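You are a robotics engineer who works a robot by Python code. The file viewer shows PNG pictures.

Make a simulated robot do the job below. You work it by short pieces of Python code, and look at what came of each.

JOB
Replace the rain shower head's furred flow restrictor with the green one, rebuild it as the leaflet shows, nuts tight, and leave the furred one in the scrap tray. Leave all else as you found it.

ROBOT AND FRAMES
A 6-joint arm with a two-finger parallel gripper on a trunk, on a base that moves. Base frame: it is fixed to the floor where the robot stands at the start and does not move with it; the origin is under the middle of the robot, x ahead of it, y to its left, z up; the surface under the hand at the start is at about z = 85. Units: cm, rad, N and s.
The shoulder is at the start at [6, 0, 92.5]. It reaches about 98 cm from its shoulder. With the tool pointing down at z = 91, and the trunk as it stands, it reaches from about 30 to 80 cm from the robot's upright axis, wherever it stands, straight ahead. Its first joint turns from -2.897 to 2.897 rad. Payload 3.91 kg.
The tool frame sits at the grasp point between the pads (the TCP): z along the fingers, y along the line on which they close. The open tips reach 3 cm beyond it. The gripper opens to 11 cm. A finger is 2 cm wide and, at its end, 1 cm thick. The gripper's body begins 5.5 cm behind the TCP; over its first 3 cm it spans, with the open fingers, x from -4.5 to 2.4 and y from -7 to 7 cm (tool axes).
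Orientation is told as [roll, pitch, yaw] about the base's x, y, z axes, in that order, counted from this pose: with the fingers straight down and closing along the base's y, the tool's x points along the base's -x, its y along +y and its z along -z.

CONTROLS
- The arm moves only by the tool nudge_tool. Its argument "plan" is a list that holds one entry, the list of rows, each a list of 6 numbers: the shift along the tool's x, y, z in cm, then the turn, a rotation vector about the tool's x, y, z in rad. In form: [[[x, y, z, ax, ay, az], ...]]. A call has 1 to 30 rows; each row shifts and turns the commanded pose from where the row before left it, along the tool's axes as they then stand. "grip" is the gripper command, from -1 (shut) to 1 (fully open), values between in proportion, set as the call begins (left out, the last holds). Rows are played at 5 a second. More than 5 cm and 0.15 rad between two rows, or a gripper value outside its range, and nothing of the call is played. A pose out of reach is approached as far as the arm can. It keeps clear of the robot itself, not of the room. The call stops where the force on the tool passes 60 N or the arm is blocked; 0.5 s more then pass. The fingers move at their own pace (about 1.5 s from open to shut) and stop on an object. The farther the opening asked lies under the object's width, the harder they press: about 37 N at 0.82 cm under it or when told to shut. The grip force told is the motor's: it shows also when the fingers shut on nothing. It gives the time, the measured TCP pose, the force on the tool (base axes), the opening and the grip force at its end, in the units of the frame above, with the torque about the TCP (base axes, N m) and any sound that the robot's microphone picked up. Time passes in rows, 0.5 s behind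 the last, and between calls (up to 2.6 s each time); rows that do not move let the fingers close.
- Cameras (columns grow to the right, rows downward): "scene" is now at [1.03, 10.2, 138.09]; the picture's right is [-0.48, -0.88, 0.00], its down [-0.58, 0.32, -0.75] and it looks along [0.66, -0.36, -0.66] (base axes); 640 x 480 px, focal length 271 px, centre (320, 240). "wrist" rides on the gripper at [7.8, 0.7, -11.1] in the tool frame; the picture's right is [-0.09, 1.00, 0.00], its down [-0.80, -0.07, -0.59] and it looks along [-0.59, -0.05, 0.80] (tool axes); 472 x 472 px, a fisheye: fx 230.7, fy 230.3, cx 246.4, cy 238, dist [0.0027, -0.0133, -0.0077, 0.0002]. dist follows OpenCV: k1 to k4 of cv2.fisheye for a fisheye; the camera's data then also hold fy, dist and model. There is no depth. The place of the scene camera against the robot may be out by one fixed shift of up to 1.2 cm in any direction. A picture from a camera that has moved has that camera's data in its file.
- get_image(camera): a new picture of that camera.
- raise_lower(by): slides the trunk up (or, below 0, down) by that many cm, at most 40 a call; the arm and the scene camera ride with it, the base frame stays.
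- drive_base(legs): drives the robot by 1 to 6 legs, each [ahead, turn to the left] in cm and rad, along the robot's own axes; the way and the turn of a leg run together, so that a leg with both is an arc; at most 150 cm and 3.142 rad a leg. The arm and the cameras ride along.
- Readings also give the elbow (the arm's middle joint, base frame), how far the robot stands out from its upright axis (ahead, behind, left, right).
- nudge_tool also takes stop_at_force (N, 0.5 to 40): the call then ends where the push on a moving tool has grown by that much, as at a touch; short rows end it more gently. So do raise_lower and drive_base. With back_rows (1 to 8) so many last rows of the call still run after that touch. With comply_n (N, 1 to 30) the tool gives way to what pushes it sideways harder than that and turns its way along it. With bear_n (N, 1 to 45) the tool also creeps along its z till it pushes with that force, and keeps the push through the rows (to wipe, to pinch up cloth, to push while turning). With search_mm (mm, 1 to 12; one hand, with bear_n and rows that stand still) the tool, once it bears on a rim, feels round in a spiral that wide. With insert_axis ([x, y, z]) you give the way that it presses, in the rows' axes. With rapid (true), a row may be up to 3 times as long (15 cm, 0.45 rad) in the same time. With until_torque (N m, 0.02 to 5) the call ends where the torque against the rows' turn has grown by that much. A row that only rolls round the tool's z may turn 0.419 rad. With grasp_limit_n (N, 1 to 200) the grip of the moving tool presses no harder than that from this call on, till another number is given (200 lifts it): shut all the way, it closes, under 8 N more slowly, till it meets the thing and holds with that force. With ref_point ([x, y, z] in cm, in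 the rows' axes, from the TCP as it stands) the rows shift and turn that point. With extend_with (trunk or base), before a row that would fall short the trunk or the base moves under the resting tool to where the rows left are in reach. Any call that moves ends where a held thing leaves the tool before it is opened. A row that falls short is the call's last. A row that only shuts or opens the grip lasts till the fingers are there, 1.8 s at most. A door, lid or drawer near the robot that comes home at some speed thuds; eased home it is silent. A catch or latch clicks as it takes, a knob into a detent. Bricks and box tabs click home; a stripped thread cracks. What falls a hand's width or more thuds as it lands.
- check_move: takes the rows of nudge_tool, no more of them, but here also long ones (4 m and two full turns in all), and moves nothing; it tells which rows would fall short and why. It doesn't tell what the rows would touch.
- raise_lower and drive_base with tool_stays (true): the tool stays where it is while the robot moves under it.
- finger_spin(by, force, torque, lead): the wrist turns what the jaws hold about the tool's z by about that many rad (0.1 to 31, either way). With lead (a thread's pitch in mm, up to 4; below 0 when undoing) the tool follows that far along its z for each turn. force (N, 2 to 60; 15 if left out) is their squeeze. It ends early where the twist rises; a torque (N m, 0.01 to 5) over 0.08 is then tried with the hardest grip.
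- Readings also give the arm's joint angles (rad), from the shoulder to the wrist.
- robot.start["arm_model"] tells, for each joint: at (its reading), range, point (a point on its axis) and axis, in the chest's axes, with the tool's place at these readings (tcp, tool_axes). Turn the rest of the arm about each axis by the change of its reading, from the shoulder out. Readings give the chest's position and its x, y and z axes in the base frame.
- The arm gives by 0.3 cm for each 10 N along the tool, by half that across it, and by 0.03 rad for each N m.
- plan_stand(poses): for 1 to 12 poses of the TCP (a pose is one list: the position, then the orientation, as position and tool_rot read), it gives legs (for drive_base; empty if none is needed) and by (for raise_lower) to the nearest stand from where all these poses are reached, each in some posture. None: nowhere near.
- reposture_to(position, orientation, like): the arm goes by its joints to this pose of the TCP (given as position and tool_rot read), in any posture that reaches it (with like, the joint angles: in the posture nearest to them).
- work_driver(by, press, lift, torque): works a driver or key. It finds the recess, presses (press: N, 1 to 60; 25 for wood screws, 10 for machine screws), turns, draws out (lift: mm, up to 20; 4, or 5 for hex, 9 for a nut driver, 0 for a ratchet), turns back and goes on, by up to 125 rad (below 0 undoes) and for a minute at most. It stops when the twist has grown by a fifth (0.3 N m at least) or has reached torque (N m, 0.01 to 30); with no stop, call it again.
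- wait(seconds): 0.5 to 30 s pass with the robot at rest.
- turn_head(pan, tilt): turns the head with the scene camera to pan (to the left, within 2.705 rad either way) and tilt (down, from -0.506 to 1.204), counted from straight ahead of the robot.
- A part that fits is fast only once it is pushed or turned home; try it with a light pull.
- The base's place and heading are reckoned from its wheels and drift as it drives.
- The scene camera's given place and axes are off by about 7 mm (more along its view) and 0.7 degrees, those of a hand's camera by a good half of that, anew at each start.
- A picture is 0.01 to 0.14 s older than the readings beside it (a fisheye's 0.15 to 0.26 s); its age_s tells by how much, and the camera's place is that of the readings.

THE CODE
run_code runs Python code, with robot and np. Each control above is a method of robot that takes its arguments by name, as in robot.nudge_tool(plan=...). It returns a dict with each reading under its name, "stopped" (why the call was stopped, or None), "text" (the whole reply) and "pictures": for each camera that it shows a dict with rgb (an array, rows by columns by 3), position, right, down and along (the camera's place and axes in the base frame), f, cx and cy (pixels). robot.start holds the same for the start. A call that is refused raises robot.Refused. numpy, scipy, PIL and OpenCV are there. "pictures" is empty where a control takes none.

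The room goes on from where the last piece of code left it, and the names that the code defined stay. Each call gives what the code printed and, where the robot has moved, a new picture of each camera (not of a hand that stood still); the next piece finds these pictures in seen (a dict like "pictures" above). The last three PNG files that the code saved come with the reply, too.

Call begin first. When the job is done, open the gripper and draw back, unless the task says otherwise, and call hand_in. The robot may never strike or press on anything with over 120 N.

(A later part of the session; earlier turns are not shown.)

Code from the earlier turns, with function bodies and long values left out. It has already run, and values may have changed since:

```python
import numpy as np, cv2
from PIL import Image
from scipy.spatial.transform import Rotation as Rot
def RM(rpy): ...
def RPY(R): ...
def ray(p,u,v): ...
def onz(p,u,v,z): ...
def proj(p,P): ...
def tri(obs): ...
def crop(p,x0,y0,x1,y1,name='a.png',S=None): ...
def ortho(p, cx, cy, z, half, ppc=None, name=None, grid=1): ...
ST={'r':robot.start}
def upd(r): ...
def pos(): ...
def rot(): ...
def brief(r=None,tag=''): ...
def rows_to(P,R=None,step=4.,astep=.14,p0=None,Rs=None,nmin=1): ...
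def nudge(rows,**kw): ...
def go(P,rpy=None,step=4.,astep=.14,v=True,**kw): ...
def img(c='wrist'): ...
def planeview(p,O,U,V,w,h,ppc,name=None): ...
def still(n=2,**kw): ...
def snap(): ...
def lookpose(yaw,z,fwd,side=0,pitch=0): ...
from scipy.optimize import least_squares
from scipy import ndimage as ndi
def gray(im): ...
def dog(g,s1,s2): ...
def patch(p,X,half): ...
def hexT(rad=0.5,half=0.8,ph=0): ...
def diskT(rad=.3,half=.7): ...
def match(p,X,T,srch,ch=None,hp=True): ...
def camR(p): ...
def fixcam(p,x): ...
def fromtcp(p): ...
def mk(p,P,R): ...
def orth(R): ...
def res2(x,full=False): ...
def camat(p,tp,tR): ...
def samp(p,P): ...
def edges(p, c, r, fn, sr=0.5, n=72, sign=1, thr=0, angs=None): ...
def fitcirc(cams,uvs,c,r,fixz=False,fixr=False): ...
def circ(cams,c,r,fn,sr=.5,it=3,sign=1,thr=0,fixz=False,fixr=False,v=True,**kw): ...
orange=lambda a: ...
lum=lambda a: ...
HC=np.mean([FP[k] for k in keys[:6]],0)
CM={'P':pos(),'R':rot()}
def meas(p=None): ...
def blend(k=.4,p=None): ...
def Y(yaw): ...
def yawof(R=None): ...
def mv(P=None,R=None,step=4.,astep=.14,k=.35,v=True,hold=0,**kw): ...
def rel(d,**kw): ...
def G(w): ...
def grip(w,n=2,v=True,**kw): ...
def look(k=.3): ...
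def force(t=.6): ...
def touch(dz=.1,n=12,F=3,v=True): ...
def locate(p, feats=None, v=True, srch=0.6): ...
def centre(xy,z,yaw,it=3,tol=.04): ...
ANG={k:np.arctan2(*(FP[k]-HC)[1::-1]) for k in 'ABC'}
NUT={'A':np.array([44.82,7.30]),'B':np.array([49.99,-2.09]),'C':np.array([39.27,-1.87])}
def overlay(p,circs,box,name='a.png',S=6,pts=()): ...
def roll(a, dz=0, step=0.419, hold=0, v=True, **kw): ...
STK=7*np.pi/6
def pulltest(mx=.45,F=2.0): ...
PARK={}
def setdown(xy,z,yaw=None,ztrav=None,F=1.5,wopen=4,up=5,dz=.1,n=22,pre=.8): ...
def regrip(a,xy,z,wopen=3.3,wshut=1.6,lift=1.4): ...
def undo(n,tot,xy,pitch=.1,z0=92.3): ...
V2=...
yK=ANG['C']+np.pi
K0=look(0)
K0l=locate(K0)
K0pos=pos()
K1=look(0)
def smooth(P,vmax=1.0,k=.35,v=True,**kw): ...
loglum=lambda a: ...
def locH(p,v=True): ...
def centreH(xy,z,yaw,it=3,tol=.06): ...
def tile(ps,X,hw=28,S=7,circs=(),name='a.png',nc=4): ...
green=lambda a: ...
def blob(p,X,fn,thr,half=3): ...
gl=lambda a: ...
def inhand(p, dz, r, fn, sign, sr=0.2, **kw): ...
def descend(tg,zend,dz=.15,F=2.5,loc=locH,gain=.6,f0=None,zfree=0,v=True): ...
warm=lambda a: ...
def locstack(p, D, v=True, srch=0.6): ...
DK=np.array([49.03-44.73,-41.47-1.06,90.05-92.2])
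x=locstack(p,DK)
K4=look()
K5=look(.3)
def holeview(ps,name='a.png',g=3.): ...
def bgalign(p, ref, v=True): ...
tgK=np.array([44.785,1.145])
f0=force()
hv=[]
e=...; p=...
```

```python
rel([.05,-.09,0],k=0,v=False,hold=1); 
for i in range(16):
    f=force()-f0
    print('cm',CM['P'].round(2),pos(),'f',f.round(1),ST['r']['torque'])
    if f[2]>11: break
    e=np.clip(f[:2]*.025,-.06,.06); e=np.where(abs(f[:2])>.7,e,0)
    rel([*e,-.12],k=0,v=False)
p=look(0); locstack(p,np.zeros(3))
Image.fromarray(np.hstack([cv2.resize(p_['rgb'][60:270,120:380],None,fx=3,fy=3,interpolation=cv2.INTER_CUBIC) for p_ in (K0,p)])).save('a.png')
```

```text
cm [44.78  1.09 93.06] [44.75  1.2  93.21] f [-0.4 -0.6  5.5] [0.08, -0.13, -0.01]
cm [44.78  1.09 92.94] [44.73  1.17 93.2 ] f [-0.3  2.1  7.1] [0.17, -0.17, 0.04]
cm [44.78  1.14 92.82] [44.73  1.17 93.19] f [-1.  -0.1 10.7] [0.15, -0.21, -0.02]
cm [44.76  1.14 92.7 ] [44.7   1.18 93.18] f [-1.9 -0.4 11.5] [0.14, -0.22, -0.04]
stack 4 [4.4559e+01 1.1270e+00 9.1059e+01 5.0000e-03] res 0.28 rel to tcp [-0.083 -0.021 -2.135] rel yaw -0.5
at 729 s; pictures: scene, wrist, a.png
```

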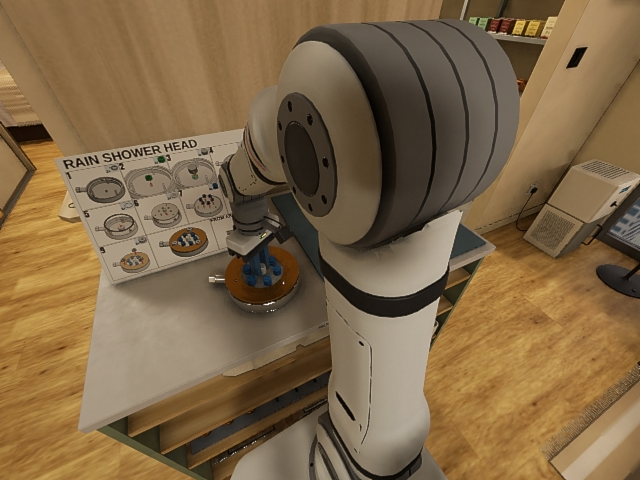

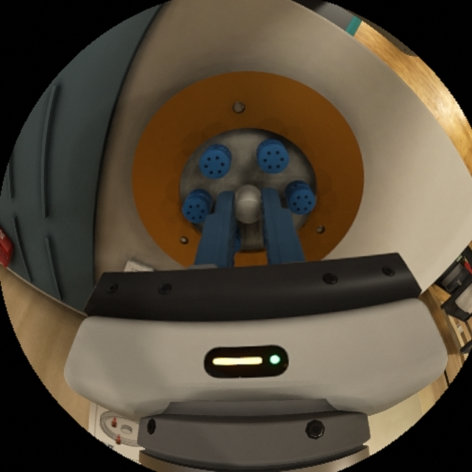

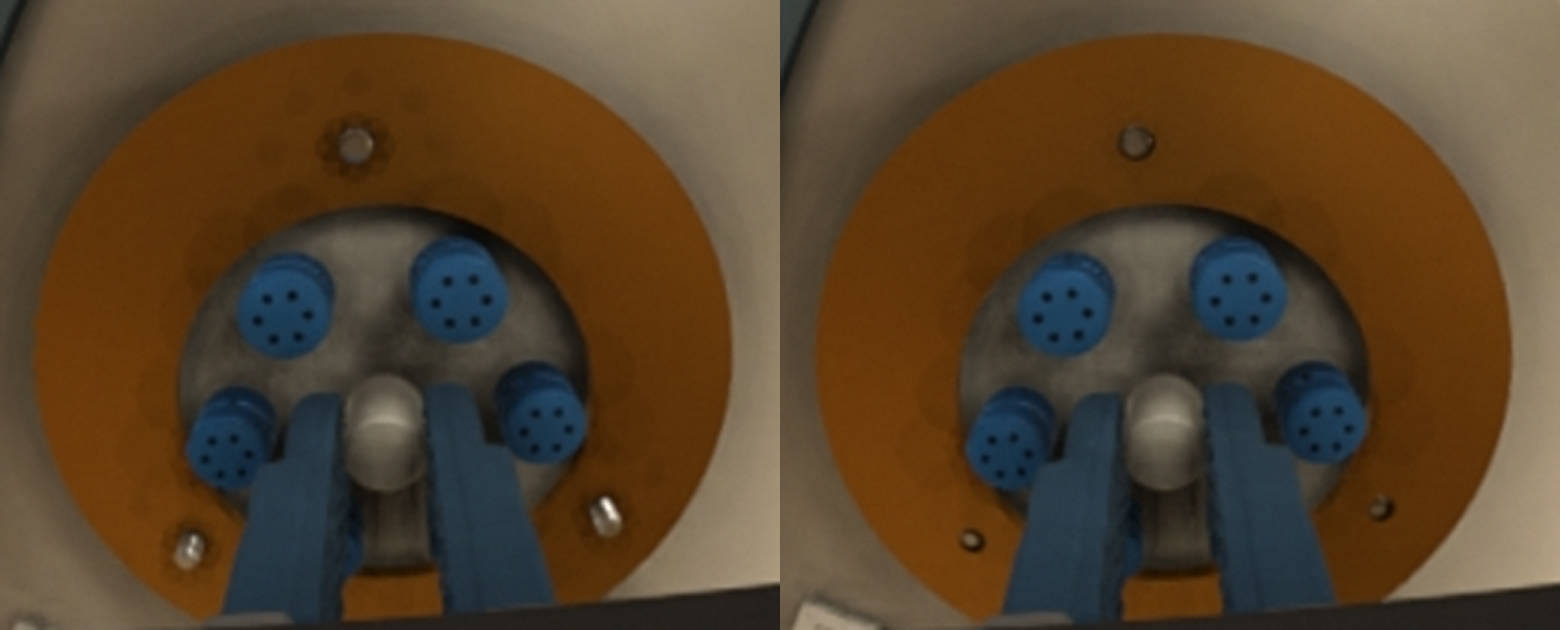

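```python
rel([0,0,.33],k=0,v=False,hold=1); print(force()-f0,pos())
c0=CM['P'].copy(); yw0=yawof(); R00=CM['R'].copy()
def at(dx,dy,dyaw,dz=0):
    mv(c0+[dx,dy,dz],Rot.from_euler('z',dyaw).as_matrix()@R00,k=0,v=False); f=force()-f0
    print((dx,dy,dyaw,dz),pos(),ST['r']['tool_rot'],'f',f.round(1),ST['r']['torque']); return f
for a in [(0,0,-.006),(0,0,-.012),(0,0,0),(0,0,.008),(0,0,0),(.08,0,0),(.16,0,0),(.08,-.08,0),(0,-.12,0),(-.08,-.06,0),(-.12,0,0),(-.06,.08,0),(0,.12,0),(.1,.08,0)]:
    f=at(*a)
    if f[2]<.8: break
p=look(0); crop(p,110,40,390,280,'a.png',S=4)
```

```text
[-0.26  0.28  3.27] [44.73  1.19 93.2 ]
(0, 0, -0.006, 0) [44.71  1.21 93.2 ] [-0.001, -0.004, 0.5] f [ 1.5 -1.7  1.9] [0.02, -0.06, 0.04]
(0, 0, -0.012, 0) [44.74  1.3  93.02] [-0.005, 0.003, 0.491] f [-0.2 -0.8  1.8] [-0.01, -0.05, 0.04]
(0, 0, 0, 0) [44.73  1.3  93.05] [-0.006, 0.006, 0.497] f [ 1.2 -1.9 -0.1] [-0.07, -0.03, -0.09]
at 733 s; pictures: scene, wrist, a.png
```

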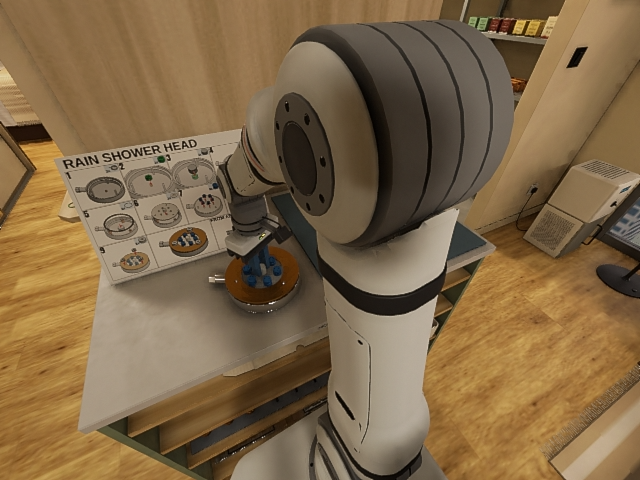

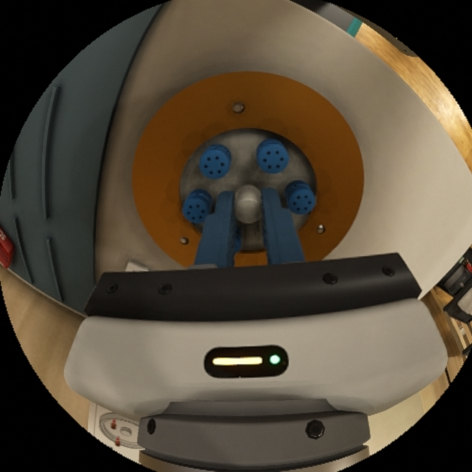

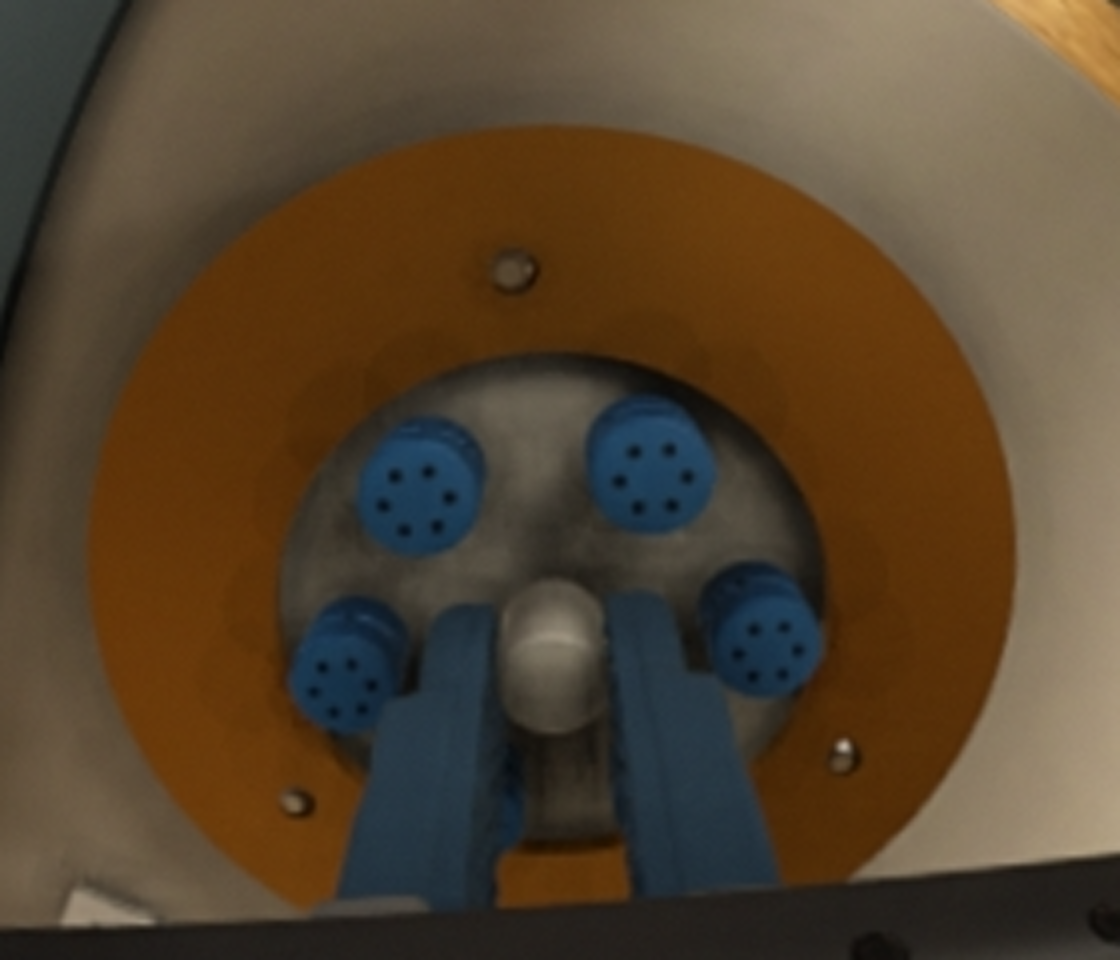

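```python
mv(CM['P']+[.02,-.05,0],Rot.from_euler('z',-.007).as_matrix()@R00,k=0,v=False)
for i in range(14):
    f=force()-f0
    print('cm',CM['P'].round(2),pos(),ST['r']['tool_rot'],'f',f.round(1),ST['r']['torque'])
    if f[2]>8.5: break
    e=np.clip(f[:2]*.02,-.05,.05); e=np.where(abs(f[:2])>.7,e,0)
    rel([*e,-.12],k=0,v=False)
p=look(0); locstack(p,np.zeros(3))
Image.fromarray(np.hstack([cv2.resize(p_['rgb'][60:270,120:380],None,fx=3,fy=3,interpolation=cv2.INTER_CUBIC) for p_ in (K0,p)])).save('a.png')
```

```text
cm [44.78  1.09 93.03] [44.72  1.   93.  ] [-0.004, 0.005, 0.5] f [-0.1  0.3  0.3] [0.0, 0.01, -0.02]
cm [44.78  1.09 92.91] [44.7   1.13 92.87] [-0.004, 0.005, 0.5] f [ 0.2 -0.1 -0.2] [0.02, 0.0, 0.0]
cm [44.78  1.09 92.79] [44.7   1.12 92.82] [-0.004, 0.005, 0.5] f [ 0.1  0.  -0.1] [0.03, -0.03, -0.03]
cm [44.78  1.09 92.67] [44.69  1.23 92.71] [-0.004, 0.005, 0.5] f [ 0.3 -0.1 -0.1] [-0.01, -0.02, 0.02]
cm [44.78  1.09 92.55] [44.66  1.15 92.52] [-0.004, 0.005, 0.5] f [0.2 0.2 0.1] [0.02, -0.02, -0.02]
cm [44.78  1.09 92.43] [44.66  1.17 92.49] [-0.004, 0.005, 0.5] f [ 0.2 -0.1  0.6] [0.01, 0.01, 0.05]
cm [44.78  1.09 92.31] [44.82  1.22 92.36] [-0.004, 0.005, 0.5] f [ 0.3 -0.3  0.3] [0.01, -0.04, 0.0]
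cm [44.78  1.09 92.19] [44.73  1.25 92.3 ] [-0.001, 0.008, 0.494] f [ 0.8 -0.6  3.8] [-0.14, 0.25, 0.05]
cm [44.79  1.09 92.07] [44.73  1.26 92.26] [-0.004, 0.011, 0.491] f [1.  0.7 4.7] [-0.14, 0.28, 0.02]
cm [44.81  1.1  91.95] [44.74  1.18 92.19] [-0.002, 0.009, 0.491] f [0.7 0.4 8. ] [-0.02, 0.26, -0.05]
cm [44.81  1.1  91.83] [44.74  1.18 92.19] [0.0, 0.008, 0.494] f [ 3.1 -1.2 11. ] [0.01, 0.29, 0.01]
stack 4 [4.4669e+01 1.0750e+00 9.0092e+01 4.0000e-03] res 0.03 rel to tcp [-0.097 -0.028 -2.136] rel yaw -0.4894
at 746 s; pictures: scene, wrist, a.png
```

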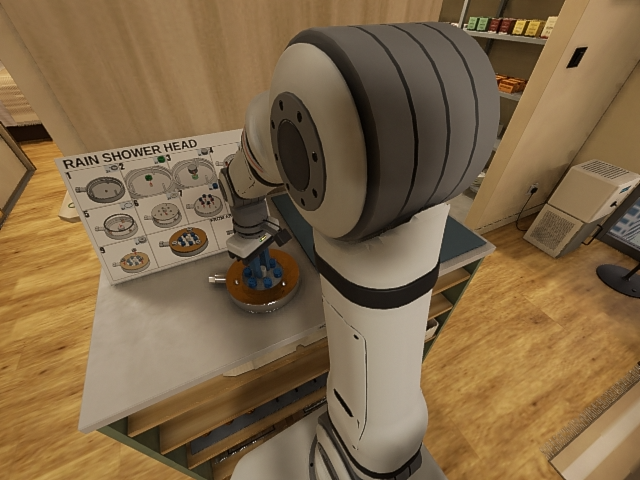

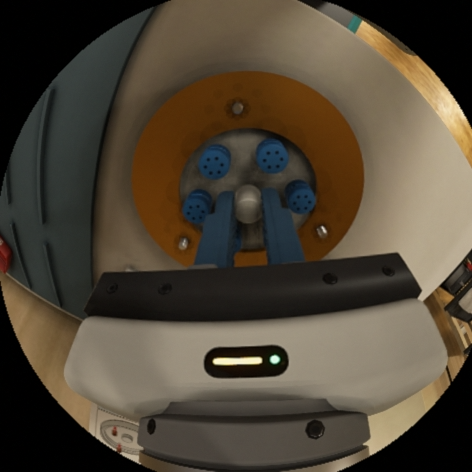

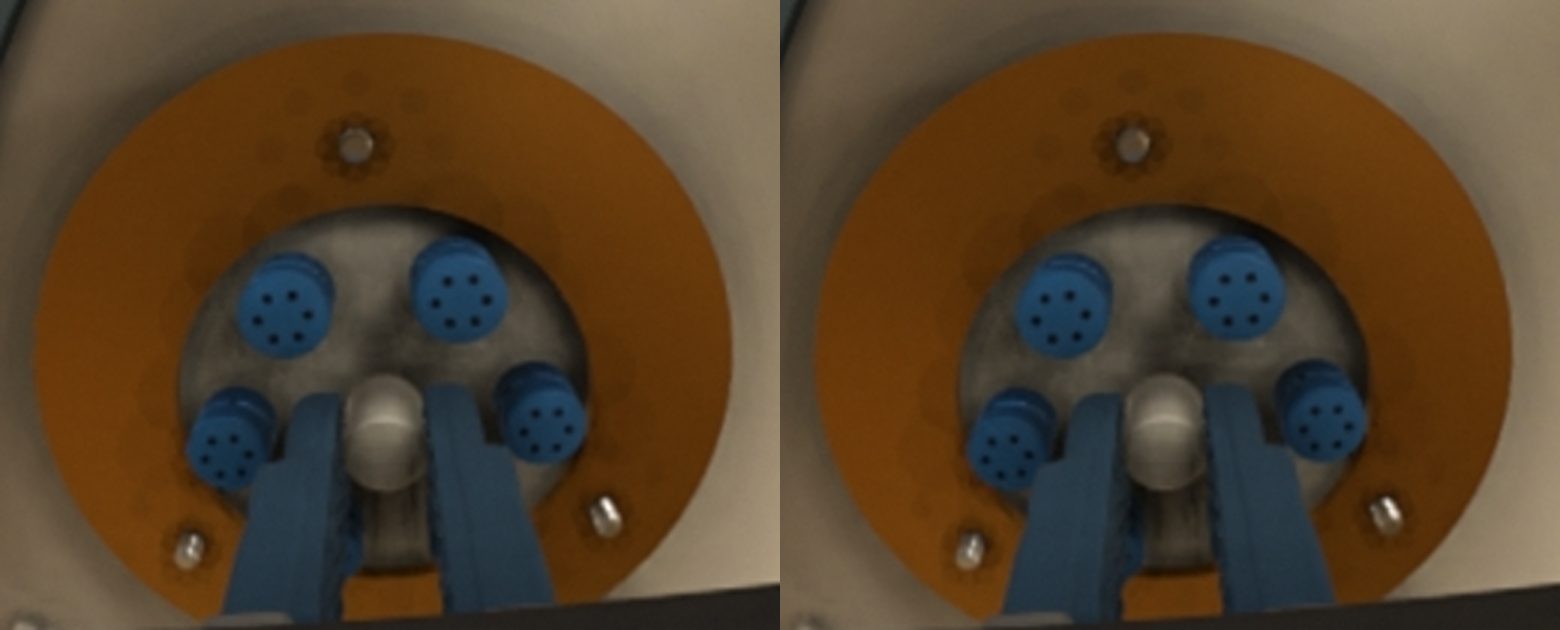

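```python
rel([0,0,.15],k=0,v=False)
grip(2.6,3); print(force()); blend(.7)
rel([0,0,2.5],step=.6,k=0,v=False); rel([0,0,3],v=False)
V8=[]
for a in [(0,97,5,0),(1.2,96,3,0),(-1.2,96,3,0),(0,97,2,0,-0.45)]:
    P,R=lookpose(*a); mv(P,R,v=False,hold=1,grip=1); V8.append(locate(look()))
for VV in (V2,V8):
    circ(VV,[*HC[:2],88.8],8.45,orange,sr=.3); circ(VV,[*HC[:2],90.5],.9,lum,sr=.3)
Image.fromarray(np.vstack([np.hstack([ortho(p,*HC[:2],88.85,9.5,ppc=28,grid=0) for p in (VV[1],VV[2],VV[3])]) for VV in (V8,V2)])).save('a.png')
```

```text
grip p [44.75, 1.18, 92.18] rot [0.001, 0.008, 0.494] F [0.2, -0.1, 0.1] T [0.02, -0.01, 0.02] w 2.6 ff 0.1 stop None {'mean force': [-0.24, 0.0, -1.39]}
[ 0.12 -0.05 -0.1 ]
loc 6 d [-0.162 -0.069  0.062 -0.001  0.     0.026] res 0.07 tp [48.78  1.12 97.01]
loc 6 d [ 0.054 -0.    -0.075  0.     0.    -0.008] res 0.07 tp [45.16  3.98 95.94]
loc 6 d [ 0.091  0.029  0.005 -0.001  0.    -0.   ] res 0.08 tp [45.06 -1.63 96.02]
loc 6 d [-0.077  0.019 -0.072 -0.001  0.002 -0.015] res 0.13 tp [45.94  1.15 96.92]
[44.717  1.088 88.726  8.481] err 0.011 287
[44.69   1.095 90.606  0.888] err 0.011 288
[44.711  1.095 88.771  8.459] err 0.011 288
[44.694  1.091 90.593  0.889] err 0.011 288
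at 760 s; pictures: scene, wrist, a.png
```

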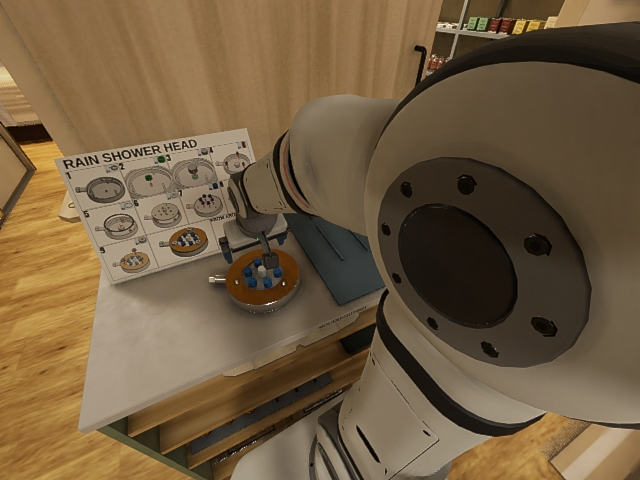

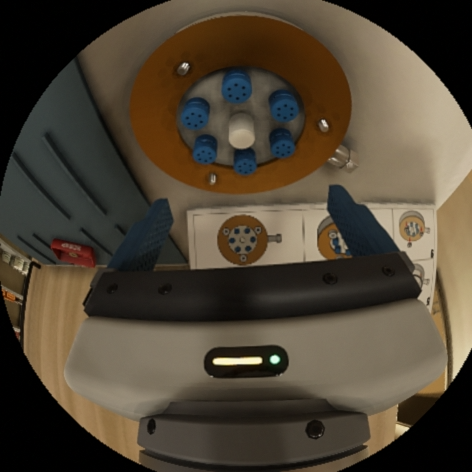

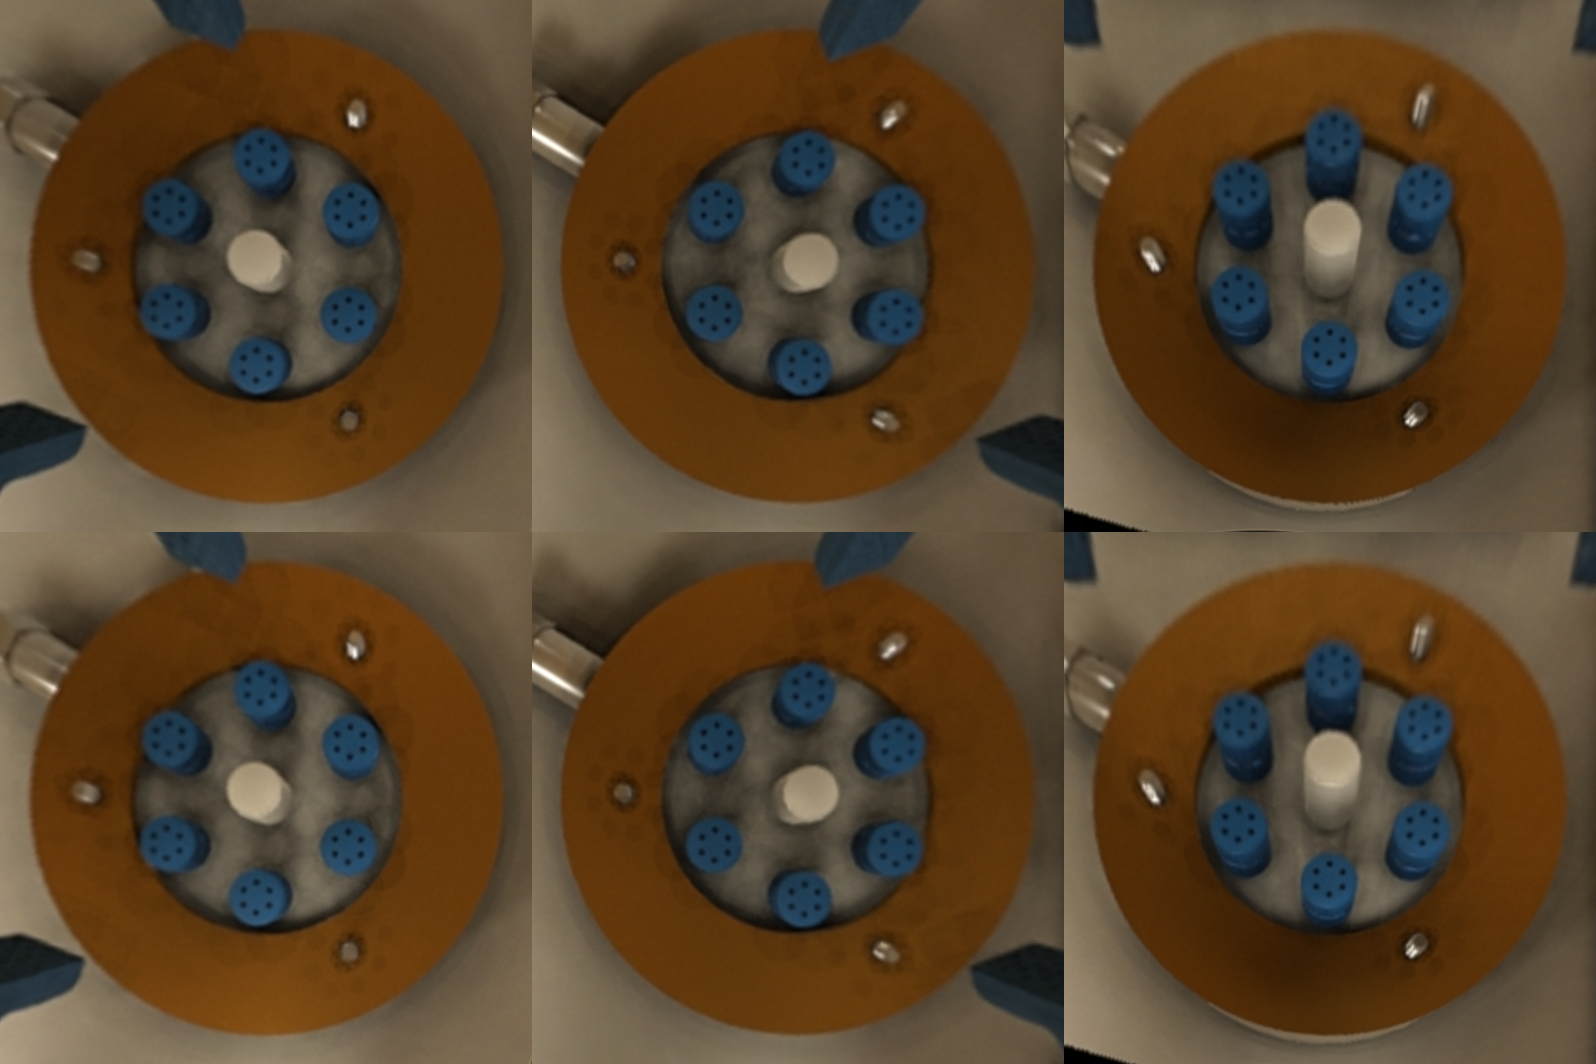

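```python
mv([42,-12,99],0,v=False)
NV=[]
for P in ([41.5,-30,94],[41.5,-37,94],[41.5,-44,94],[36,-37,94]):
    mv(P,0,v=False,hold=3); NV.append(look())
NP={}
for i,k in enumerate('ABC'):
    X=np.r_[PARK[k]['P'][:2],87.0]
    Yy,qq=match(NV[i],X,diskT(),.8,hp=False); x=circ([NV[i]],Yy,1.3,lum,sr=.25,fixz=True,v=False)
    o=[(p,*proj(p,match(p,X,diskT(),.8,hp=False)[0])) for p in NV]
    print(k,Yy.round(2),round(float(qq),2),x.round(2),tri(o)[0].round(2)); NP[k]=(Yy[:2]+x[:2])/2
def picknut(k):
    grip(3.6,6,v=False)
    mv([*NP[k],93],0,v=False,hold=1); mv([*NP[k],90.6],0,v=False,hold=3)
    p=look(0); Yy,qq=match(p,np.r_[NP[k],ZN],diskT(),.6,hp=False); e=Yy[:2]-p['tp'][:2]; print('nut rel',e.round(2),round(float(qq),2),p['tp'].round(2))
    assert np.abs(e).max()<.45
    rel([*(e*.6),89.12-p['tp'][2]],k=0,step=.5,hold=2,v=False); print(force(),pos())
    r=grip(1.5,4); p=look(0); zg=p['tp'][2]
    rel([0,0,1.5],step=.5,v=False); rel([0,0,7],v=False,hold=2); p=look()
    dz=zg-ZN; q=camat(p,np.zeros(3),Y(0)); Yy,qq=match(q,np.array([0,0,-dz]),diskT(),.4,hp=False)
    x=circ([q],[0,0,-dz],1.3,lum,sr=.2,sign=0,fixz=True,fixr=True,angs=np.radians(np.arange(-55,56,4)),v=False)
    print('in hand',dz.round(2),Yy.round(3),round(float(qq),2),x.round(3))
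    overlay(q,[([0,0,-dz],1.3),([0,0,-dz],.3),([0,0,-dz-1.3],1.3)],(210,170,290,240),S=10)
    return dz,Yy[:2]
ZN=87.0
dzn,offn=picknut('A')
```

```text
A [ 34.97 -29.98  87.  ] 0.98 [ 34.97 -29.99  87.     1.28] [ 34.98 -30.02  87.17]
B [ 35.12 -37.09  87.  ] 0.97 [ 35.15 -37.09  86.95   1.28] [ 35.11 -37.07  87.18]
C [ 35.09 -44.04  87.  ] 0.98 [-49.6  791.28 190.64 827.25] [ 35.08 -44.05  87.23]
nut rel [ 0.1  -0.04] 0.63 [ 35.   -29.92  90.63]
[ 0.   -0.17  0.06] [ 35.07 -30.1   89.16]
grip p [35.08, -30.1, 89.15] rot [0.002, -0.003, 0.0] F [-1.1, 0.7, 0.6] T [0.0, 0.02, 0.01] w 2.31 ff 31.7 stop None {'mean force': [0.04, -0.09, 0.21]}
in hand 2.15 [ 0.092  0.037 -2.155] 0.52 [ 0.097 -0.021 -2.155  1.3  ]
at 777 s; pictures: scene, wrist, a.png
```

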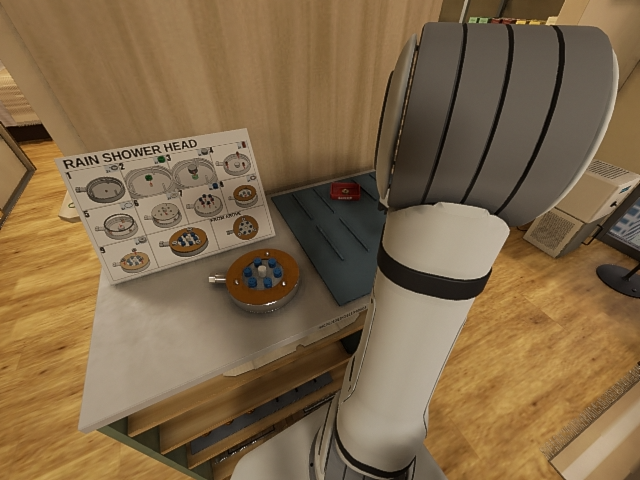

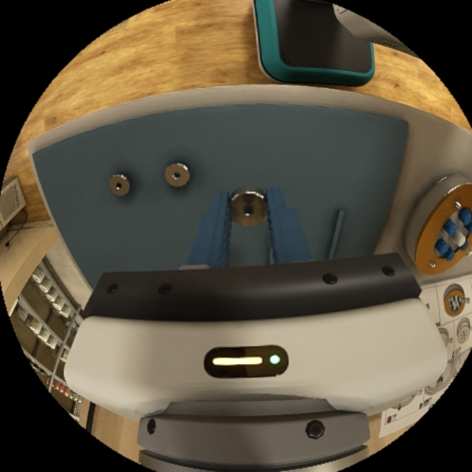

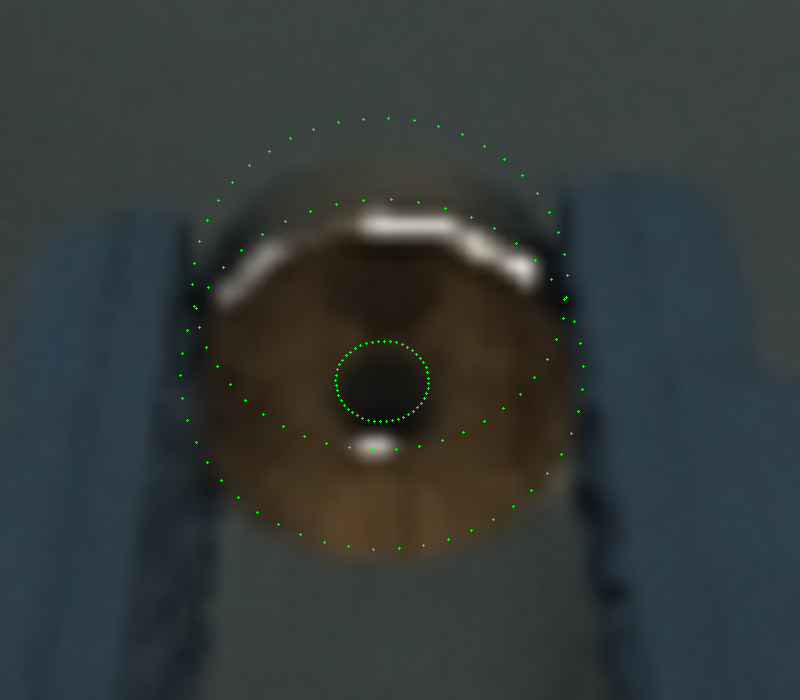

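```python
ZN=87.17
def centre(xy,z,yaw,it=4,tol=.05):
    mv([*xy,z],yaw,hold=3,v=False)
    for i in range(it):
        q=locate(look(0)); e=np.array(xy)-q['tp'][:2]
        if np.abs(e).max()<tol: break
        rel([*e*.8,0],k=0,v=False,hold=2)
    return q
yA=ANG['A']+np.radians(15)
mv([40,-10,98],.9,v=False); mv([*NUT['A'],97],yA,v=False)
q=centre(NUT['A'],93.7,yA)
q,f=descend(NUT['A'],92.2,dz=.1,F=3,loc=locate,zfree=93.0)
crop(q,170,130,330,260,'a.png',S=6)
```

```text
loc 6 d [ 0.028 -0.14  -0.001  0.001  0.    -0.003] res 0.09 tp [44.98  7.16 93.65]
loc 6 d [ 0.114  0.01  -0.042  0.001  0.    -0.003] res 0.08 tp [44.89  7.3  93.59]
loc 6 d [ 0.048  0.004  0.072  0.    -0.    -0.003] res 0.1 tp [44.74  7.28 93.65]
loc 6 d [ 0.087  0.002 -0.037  0.001  0.    -0.003] res 0.12 tp [44.8   7.37 93.62]
cm [44.75  7.38 93.59] tp [44.87  7.23 93.52] z 93.46 f [-0.2 -0.8 -0.2] [0.02, -0.01, 0.0]
cm [44.72  7.42 93.49] tp [44.8   7.29 93.45] z 93.42 f [ 0.  -0.6 -0.4] [-0.02, 0.0, 0.01]
cm [44.72  7.42 93.39] tp [44.8   7.29 93.32] z 93.34 f [-0.1 -0.2 -0.1] [0.01, 0.02, 0.02]
cm [44.72  7.42 93.29] tp [44.82  7.3  93.29] z 93.33 f [ 0.2 -0.3  0. ] [0.02, -0.02, 0.0]
cm [44.72  7.42 93.19] tp [44.83  7.3  93.11] z 93.08 f [-0.  -0.5 -0. ] [0.0, 0.02, -0.01]
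cm [44.72  7.42 93.09] tp [44.83  7.3  93.12] z 93.06 f [-0.3  0.1 -0.6] [0.0, 0.03, -0.03]
cm [44.72  7.42 92.99] tp [44.85  7.3  92.96] z 93.02 f [-0.2 -0.4 -0.1] [0.02, 0.0, 0.0]
cm [44.72  7.42 92.89] tp [44.8   7.29 92.89] z 92.89 f [-0.3 -0.3 -0.5] [0.0, -0.01, 0.02]
cm [44.72  7.42 92.79] tp [44.82  7.29 92.72] z 92.65 f [ 0.2  0.  -0.3] [0.0, 0.0, 0.03]
cm [44.72  7.42 92.69] tp [44.81  7.3  92.71] z 92.63 f [ 2.1 -1.7 -0.2] [-0.05, -0.04, -0.01]
cm [44.72  7.42 92.59] tp [44.85  7.28 92.56] z 92.69 f [ 1.9 -2.   0.4] [0.02, 0.03, -0.02]
cm [44.72  7.42 92.49] tp [44.85  7.28 92.57] z 92.69 f [ 2.3 -2.1  3.2] [-0.03, -0.01, 0.01]
at 798 s; pictures: scene, wrist, a.png
```

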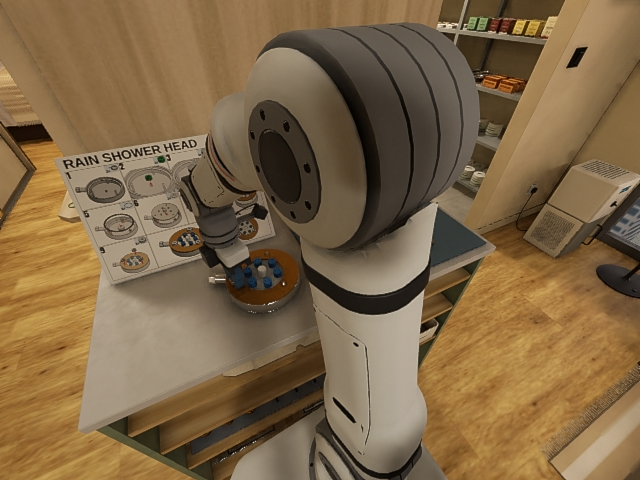

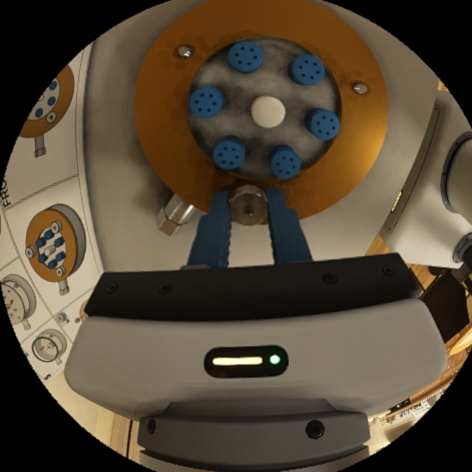

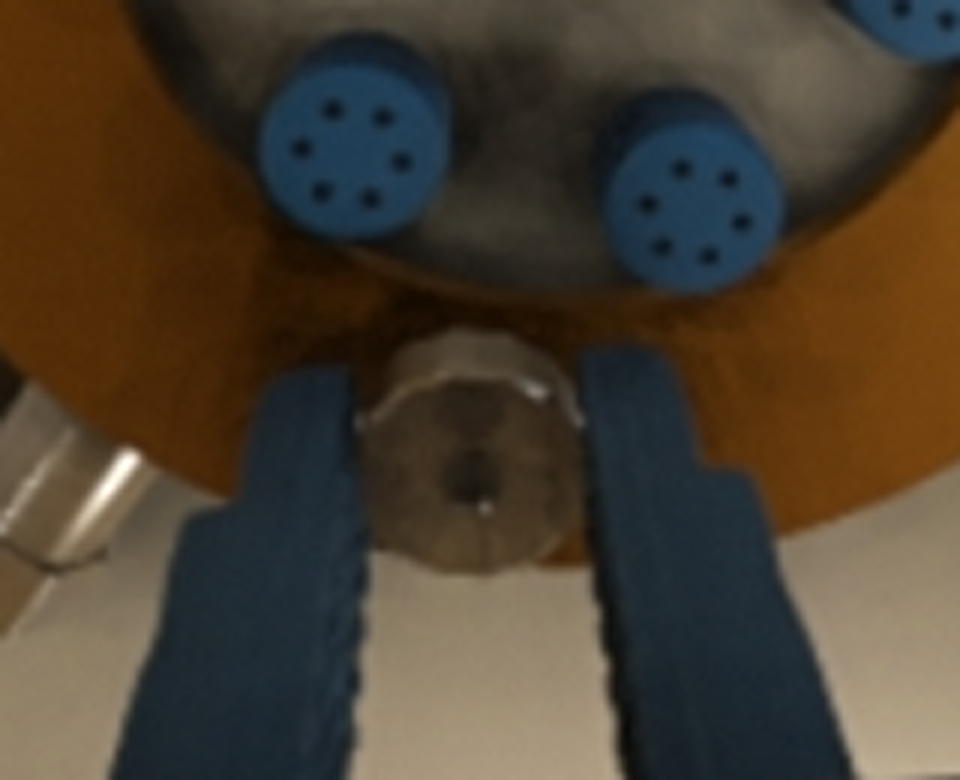

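```python
rel([.05,-.06,-.03],k=0,v=False); print(force())
for i in range(7):
    r=roll(-STK/7,dz=-.1*STK/7/2/np.pi,step=.27)
    if abs(r['torque'][2])>.15: break
print(force()); rel([0,0,.1],k=0,v=False); print(pulltest(),pos())
```

```text
[-0.15 -0.09  2.8 ]
 p [44.75, 7.36, 92.68] rot [-0.005, 0.0, 1.294] F [0.8, 1.8, 3.2] T [-0.01, 0.02, 0.06] w 2.31 ff 31.1 stop None {}
 p [44.82, 7.4, 92.55] rot [-0.003, 0.0, 0.767] F [-0.1, -0.3, 3.1] T [-0.03, 0.03, 0.01] w 2.31 ff 31.9 stop None {}
 p [44.84, 7.38, 92.54] rot [-0.005, 0.001, 0.243] F [0.6, -0.2, 2.7] T [-0.02, 0.01, 0.04] w 2.31 ff 32.1 stop None {}
 p [44.84, 7.35, 92.53] rot [-0.003, 0.0, -0.277] F [2.0, -2.1, 2.7] T [-0.05, 0.0, 0.04] w 2.31 ff 31.1 stop None {}
 p [44.72, 7.26, 92.59] rot [-0.004, 0.0, -0.805] F [3.1, -2.5, 0.3] T [0.02, 0.02, 0.01] w 2.31 ff 31.1 stop None {}
 p [44.69, 7.24, 92.58] rot [-0.004, -0.002, -1.329] F [0.1, -4.7, 0.6] T [0.02, 0.0, 0.03] w 2.31 ff 30.7 stop None {}
 p [44.68, 7.29, 92.48] rot [-0.002, 0.0, -1.851] F [0.3, -0.6, 0.4] T [0.05, 0.05, 0.02] w 2.31 ff 31.5 stop None {}
[ 0.22 -0.36  0.67]
(False, array([-1.08, -3.26, -1.96]), [-5.6]) [44.68  7.29 92.48]
at 807 s; pictures: scene, wrist
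```

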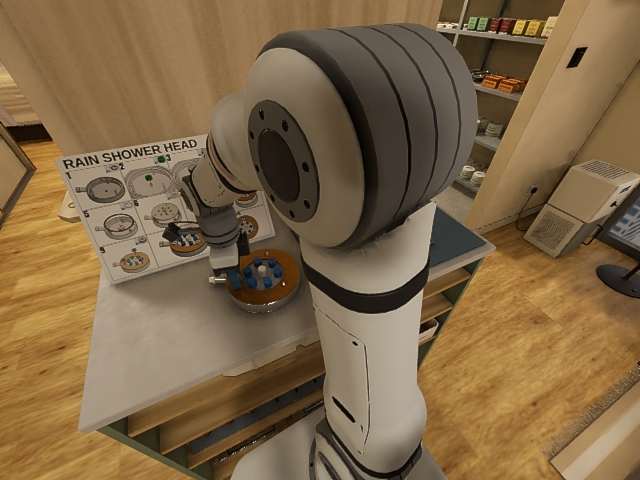

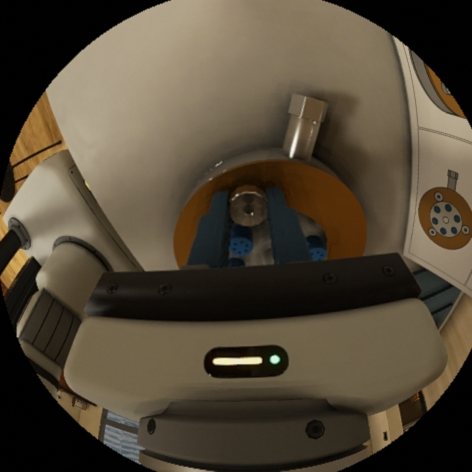

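```python
def rundown(xy,tot,n=8,T=.075):
    for i in range(n):
        r=regrip(STK,xy,92.7-.1*tot/2/np.pi); w=r['width']; log=[]
        sub=4 if tot<2.2*2*np.pi else 10
        for j in range(sub):
            r=roll(-STK/sub,dz=-.1*STK/sub/2/np.pi,step=.31,v=False); tot+=STK/sub; log.append(r['torque'][2])
            if r['stopped'] or r['torque'][2]>T+.03 or (len(log)>1 and min(log[-2:])>=T):
                print('turns %.2f'%(tot/2/np.pi),'w',w,pos(),log,'rise; yaw',round(yawof(),2),'left',round(STK-(j+1)*STK/sub,2)); return tot,True
        print('turns %.2f'%(tot/2/np.pi),'w',w,pos(),log,ST['r']['wrist_force'])
    return tot,False
tA,hit=rundown(NUT['A']+[-.03,-.02],STK)
```

```text
turns 1.17 w 2.47 [44.73  7.26 92.58] [0.06, 0.03, 0.02, 0.0] [-3.3, 2.1, 0.0]
turns 1.75 w 2.49 [44.77  7.27 92.49] [-0.03, 0.05, 0.03, 0.04] [-3.4, 1.0, -1.1]
turns 2.33 w 2.33 [44.74  7.13 92.6 ] [0.03, 0.03, 0.06, 0.0] [-0.1, -1.7, 0.8]
turns 2.92 w 2.48 [44.9   7.31 92.41] [0.04, 0.06, 0.05, 0.08, -0.04, 0.06, 0.04, 0.02, 0.02, 0.07] [-2.2, 0.7, 0.8]
turns 3.50 w 2.47 [44.76  7.42 92.28] [0.07, 0.03, 0.03, 0.02, 0.02, 0.02, 0.02, 0.01, 0.05, 0.01] [-0.7, 4.6, -0.4]
turns 4.02 w 2.32 [44.86  7.28 92.33] [0.06, 0.04, 0.05, 0.04, 0.05, 0.05, 0.07, 0.1, 0.14] rise; yaw -1.49 left 0.37
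at 877 s; pictures: scene, wrist
```

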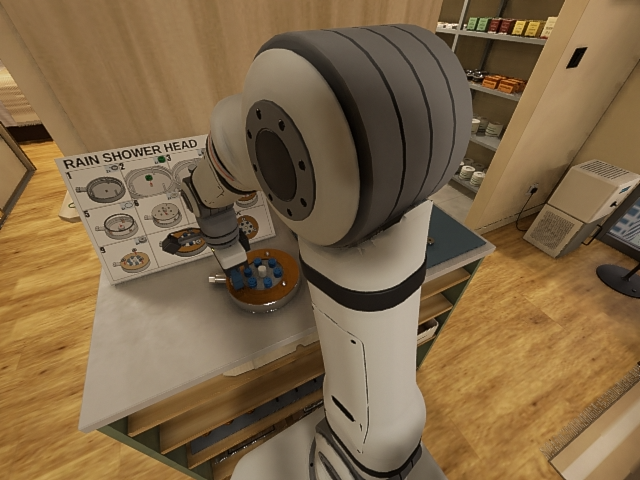

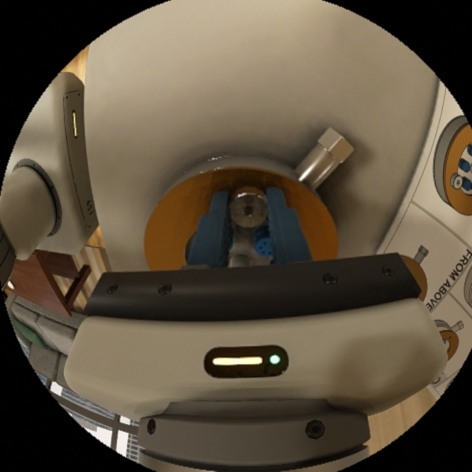

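```python
def tq(n=3): return float(np.mean([still(1)['torque'][2] for _ in range(n)]))
for i in range(6):
    r=roll(-.06,v=False); t=tq(); print(round(yawof(),3),ST['r']['tool_rot'],round(t,3),ST['r']['wrist_force'],ST['r']['width'],[l for l in r['text'].split('\n') if 'sound' in l or 'hear' in l])
    if t>.2: break
```

```text
-1.55 [0.001, 0.003, -1.551] 0.067 [-3.0, 1.8, 0.6] 2.32 []
-1.61 [0.001, 0.002, -1.604] 0.073 [-3.0, 0.7, 0.1] 2.32 []
-1.67 [0.0, 0.001, -1.664] 0.057 [-3.1, 1.8, -0.8] 2.32 []
-1.73 [-0.001, 0.003, -1.726] 0.047 [-2.9, 0.7, -0.6] 2.32 []
-1.79 [-0.001, 0.002, -1.784] 0.083 [-3.2, 1.6, 0.3] 2.32 []
-1.85 [0.0, 0.002, -1.848] 0.057 [-3.0, 1.3, 0.0] 2.32 []
at 886 s; pictures: scene, wrist
```

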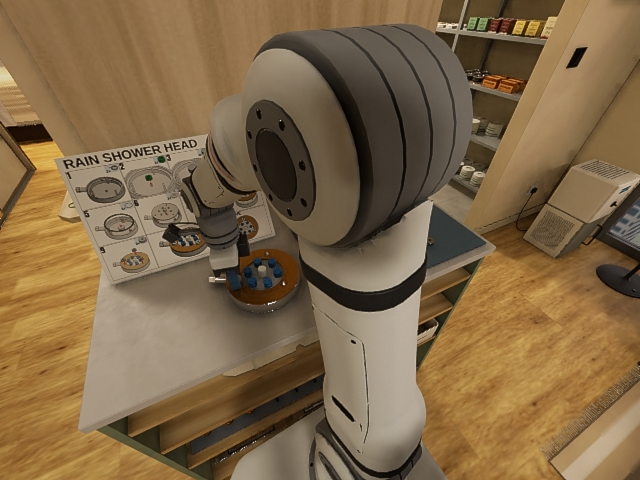

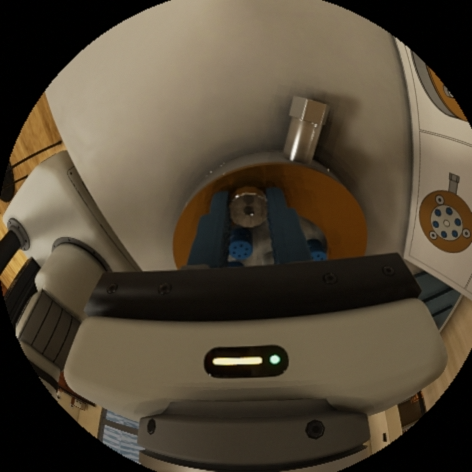

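```python
def tighten(xy,yt,T=.25,n=4,half=.35,st=.1,wshut=1.5):
    tot=0
    for i in range(n):
        r=regrip(yt+half-yawof(),xy,92.3,wshut=wshut); log=[]; w=r['width']
        for j in range(int(round(2*half/st))):
            r=roll(-st,v=False); tot+=st; log.append(r['torque'][2])
            s_=[l for l in r['text'].split('\n') if 'sound' in l or 'heard' in l]
            if s_: print(s_)
            if r['stopped'] or r['torque'][2]>T: print('%.2f'%tot,w,log,'lag',round(r['tool_rot'][2]-yawof(),3),r['wrist_force'],r['width']); return True
        print('%.2f'%tot,w,log,'lag',round(r['tool_rot'][2]-yawof(),3),r['wrist_force'],r['width'])
    return False
print(tighten(NUT['A']+[-.03,-.02],ANG['A']-np.pi,T=.25,n=3))
```

```text
0.70 2.46 [0.07, 0.18, 0.18, 0.2, 0.18, 0.18, 0.17] lag 0.009 [-0.4, -0.2, -1.2] 2.46
0.90 2.47 [0.18, 0.26] lag 0.005 [0.7, 0.9, -0.7] 2.47
True
at 900 s; pictures: scene, wrist
```

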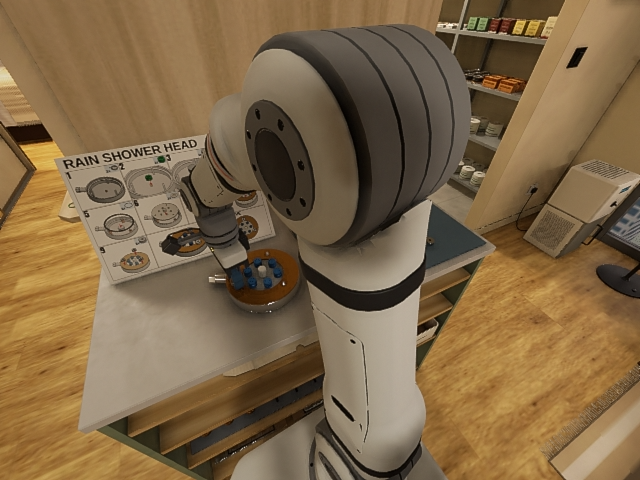

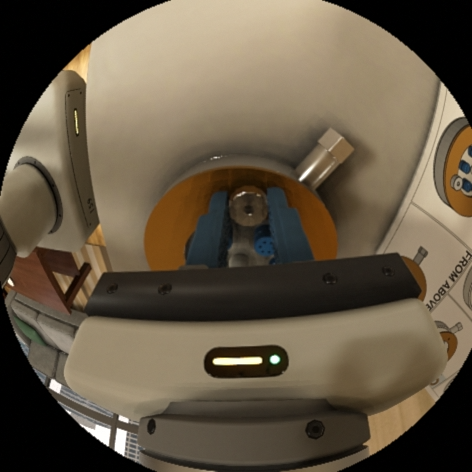

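```python
grip(3.3,2,v=False); rel([0,0,2],step=.7,v=False); rel([0,0,4],v=False)
mv([40,-20,98],-.5,v=False); mv([*NP['B'],96],0,v=False)
dzn,offn=picknut('B')
yB0=ANG['B']
mv([46,-14,98],-.3,v=False); mv([*NUT['B'],97],yB0,v=False)
oB=Rot.from_euler('z',yB0).apply([np.clip(offn[0],-.1,.1)*.7,0,0])[:2]
q=centre(NUT['B']-oB,93.7,yB0)
q,f=descend(NUT['B']-oB,92.2,dz=.1,F=2.5,loc=locate,zfree=93.0)
crop(q,170,130,330,260,'b.png',S=6)
```

```text
nut rel [0.04 0.09] 0.67 [ 35.14 -37.12  90.62]
[-0.21 -0.28 -0.01] [ 35.22 -36.97  89.03]
grip p [35.19, -36.94, 89.01] rot [-0.001, -0.001, 0.0] F [-0.9, -0.6, 0.6] T [0.03, 0.02, 0.0] w 2.32 ff 31.2 stop None {'mean force': [-0.23, 0.07, 0.4]}
in hand 1.92 [-0.034  0.087 -1.922] 0.37 [-0.039 -0.021 -1.922  1.3  ]
loc 6 d [-0.1   -0.046 -0.117  0.    -0.    -0.001] res 0.09 tp [49.98 -2.24 93.65]
loc 6 d [-0.085 -0.026 -0.128 -0.    -0.    -0.003] res 0.08 tp [49.99 -2.22 93.66]
loc 6 d [ 0.073  0.078  0.006  0.     0.    -0.003] res 0.08 tp [50.08 -2.08 93.72]
loc 6 d [-0.008  0.12  -0.033  0.    -0.    -0.003] res 0.08 tp [50.   -2.04 93.68]
cm [50.03 -1.99 93.6 ] tp [50.02 -2.04 93.64] z 93.62 f [-0.1 -0.7 -0.2] [0.0, -0.02, -0.04]
cm [50.03 -2.03 93.5 ] tp [49.99 -2.12 93.46] z 93.49 f [-0.2 -0.4 -0.3] [-0.02, -0.01, 0.01]
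cm [50.03 -2.03 93.4 ] tp [50.01 -2.12 93.39] z 93.38 f [-0.1 -0.  -0.4] [0.0, 0.0, -0.01]
cm [50.03 -2.03 93.3 ] tp [50.03 -2.12 93.31] z 93.46 f [ 0.2 -0.2  0.2] [0.02, 0.0, 0.01]
cm [50.03 -2.03 93.2 ] tp [49.96 -2.07 93.17] z 93.28 f [-0.3 -0.5  0.2] [-0.02, 0.0, 0.0]
cm [50.06 -2.03 93.1 ] tp [50.07 -2.11 93.1 ] z 93.1 f [-0.2 -0.5  0. ] [0.01, 0.02, -0.01]
cm [50.03 -2.03 93.  ] tp [50.03 -2.12 93.05] z 93.1 f [-0.9 -0.7  2.5] [-0.02, 0.06, 0.01]
cm [50.03 -2.03 92.9 ] tp [50.02 -2.13 92.9 ] z 92.87 f [-0.8 -0.7  0.2] [0.04, 0.01, 0.02]
cm [50.03 -2.03 92.8 ] tp [50.02 -2.13 92.78] z 92.8 f [-0.8 -0.3  0.2] [0.0, 0.03, 0.0]
cm [50.03 -2.03 92.7 ] tp [49.98 -2.12 92.65] z 92.56 f [-1.5 -1.5  0.1] [-0.05, 0.04, 0.0]
cm [50.03 -2.03 92.6 ] tp [49.98 -2.12 92.65] z 92.56 f [-1.3 -2.8  0.3] [-0.07, 0.03, 0.01]
cm [50.03 -2.03 92.5 ] tp [49.96 -2.15 92.56] z 92.55 f [-2.6 -4.4  1.1] [-0.06, 0.01, 0.04]
cm [50.03 -2.03 92.4 ] tp [49.96 -2.15 92.56] z 92.55 f [-2.3 -3.4  2.9] [-0.07, 0.06, 0.01]
at 935 s; pictures: scene, wrist, a.png, b.png
```

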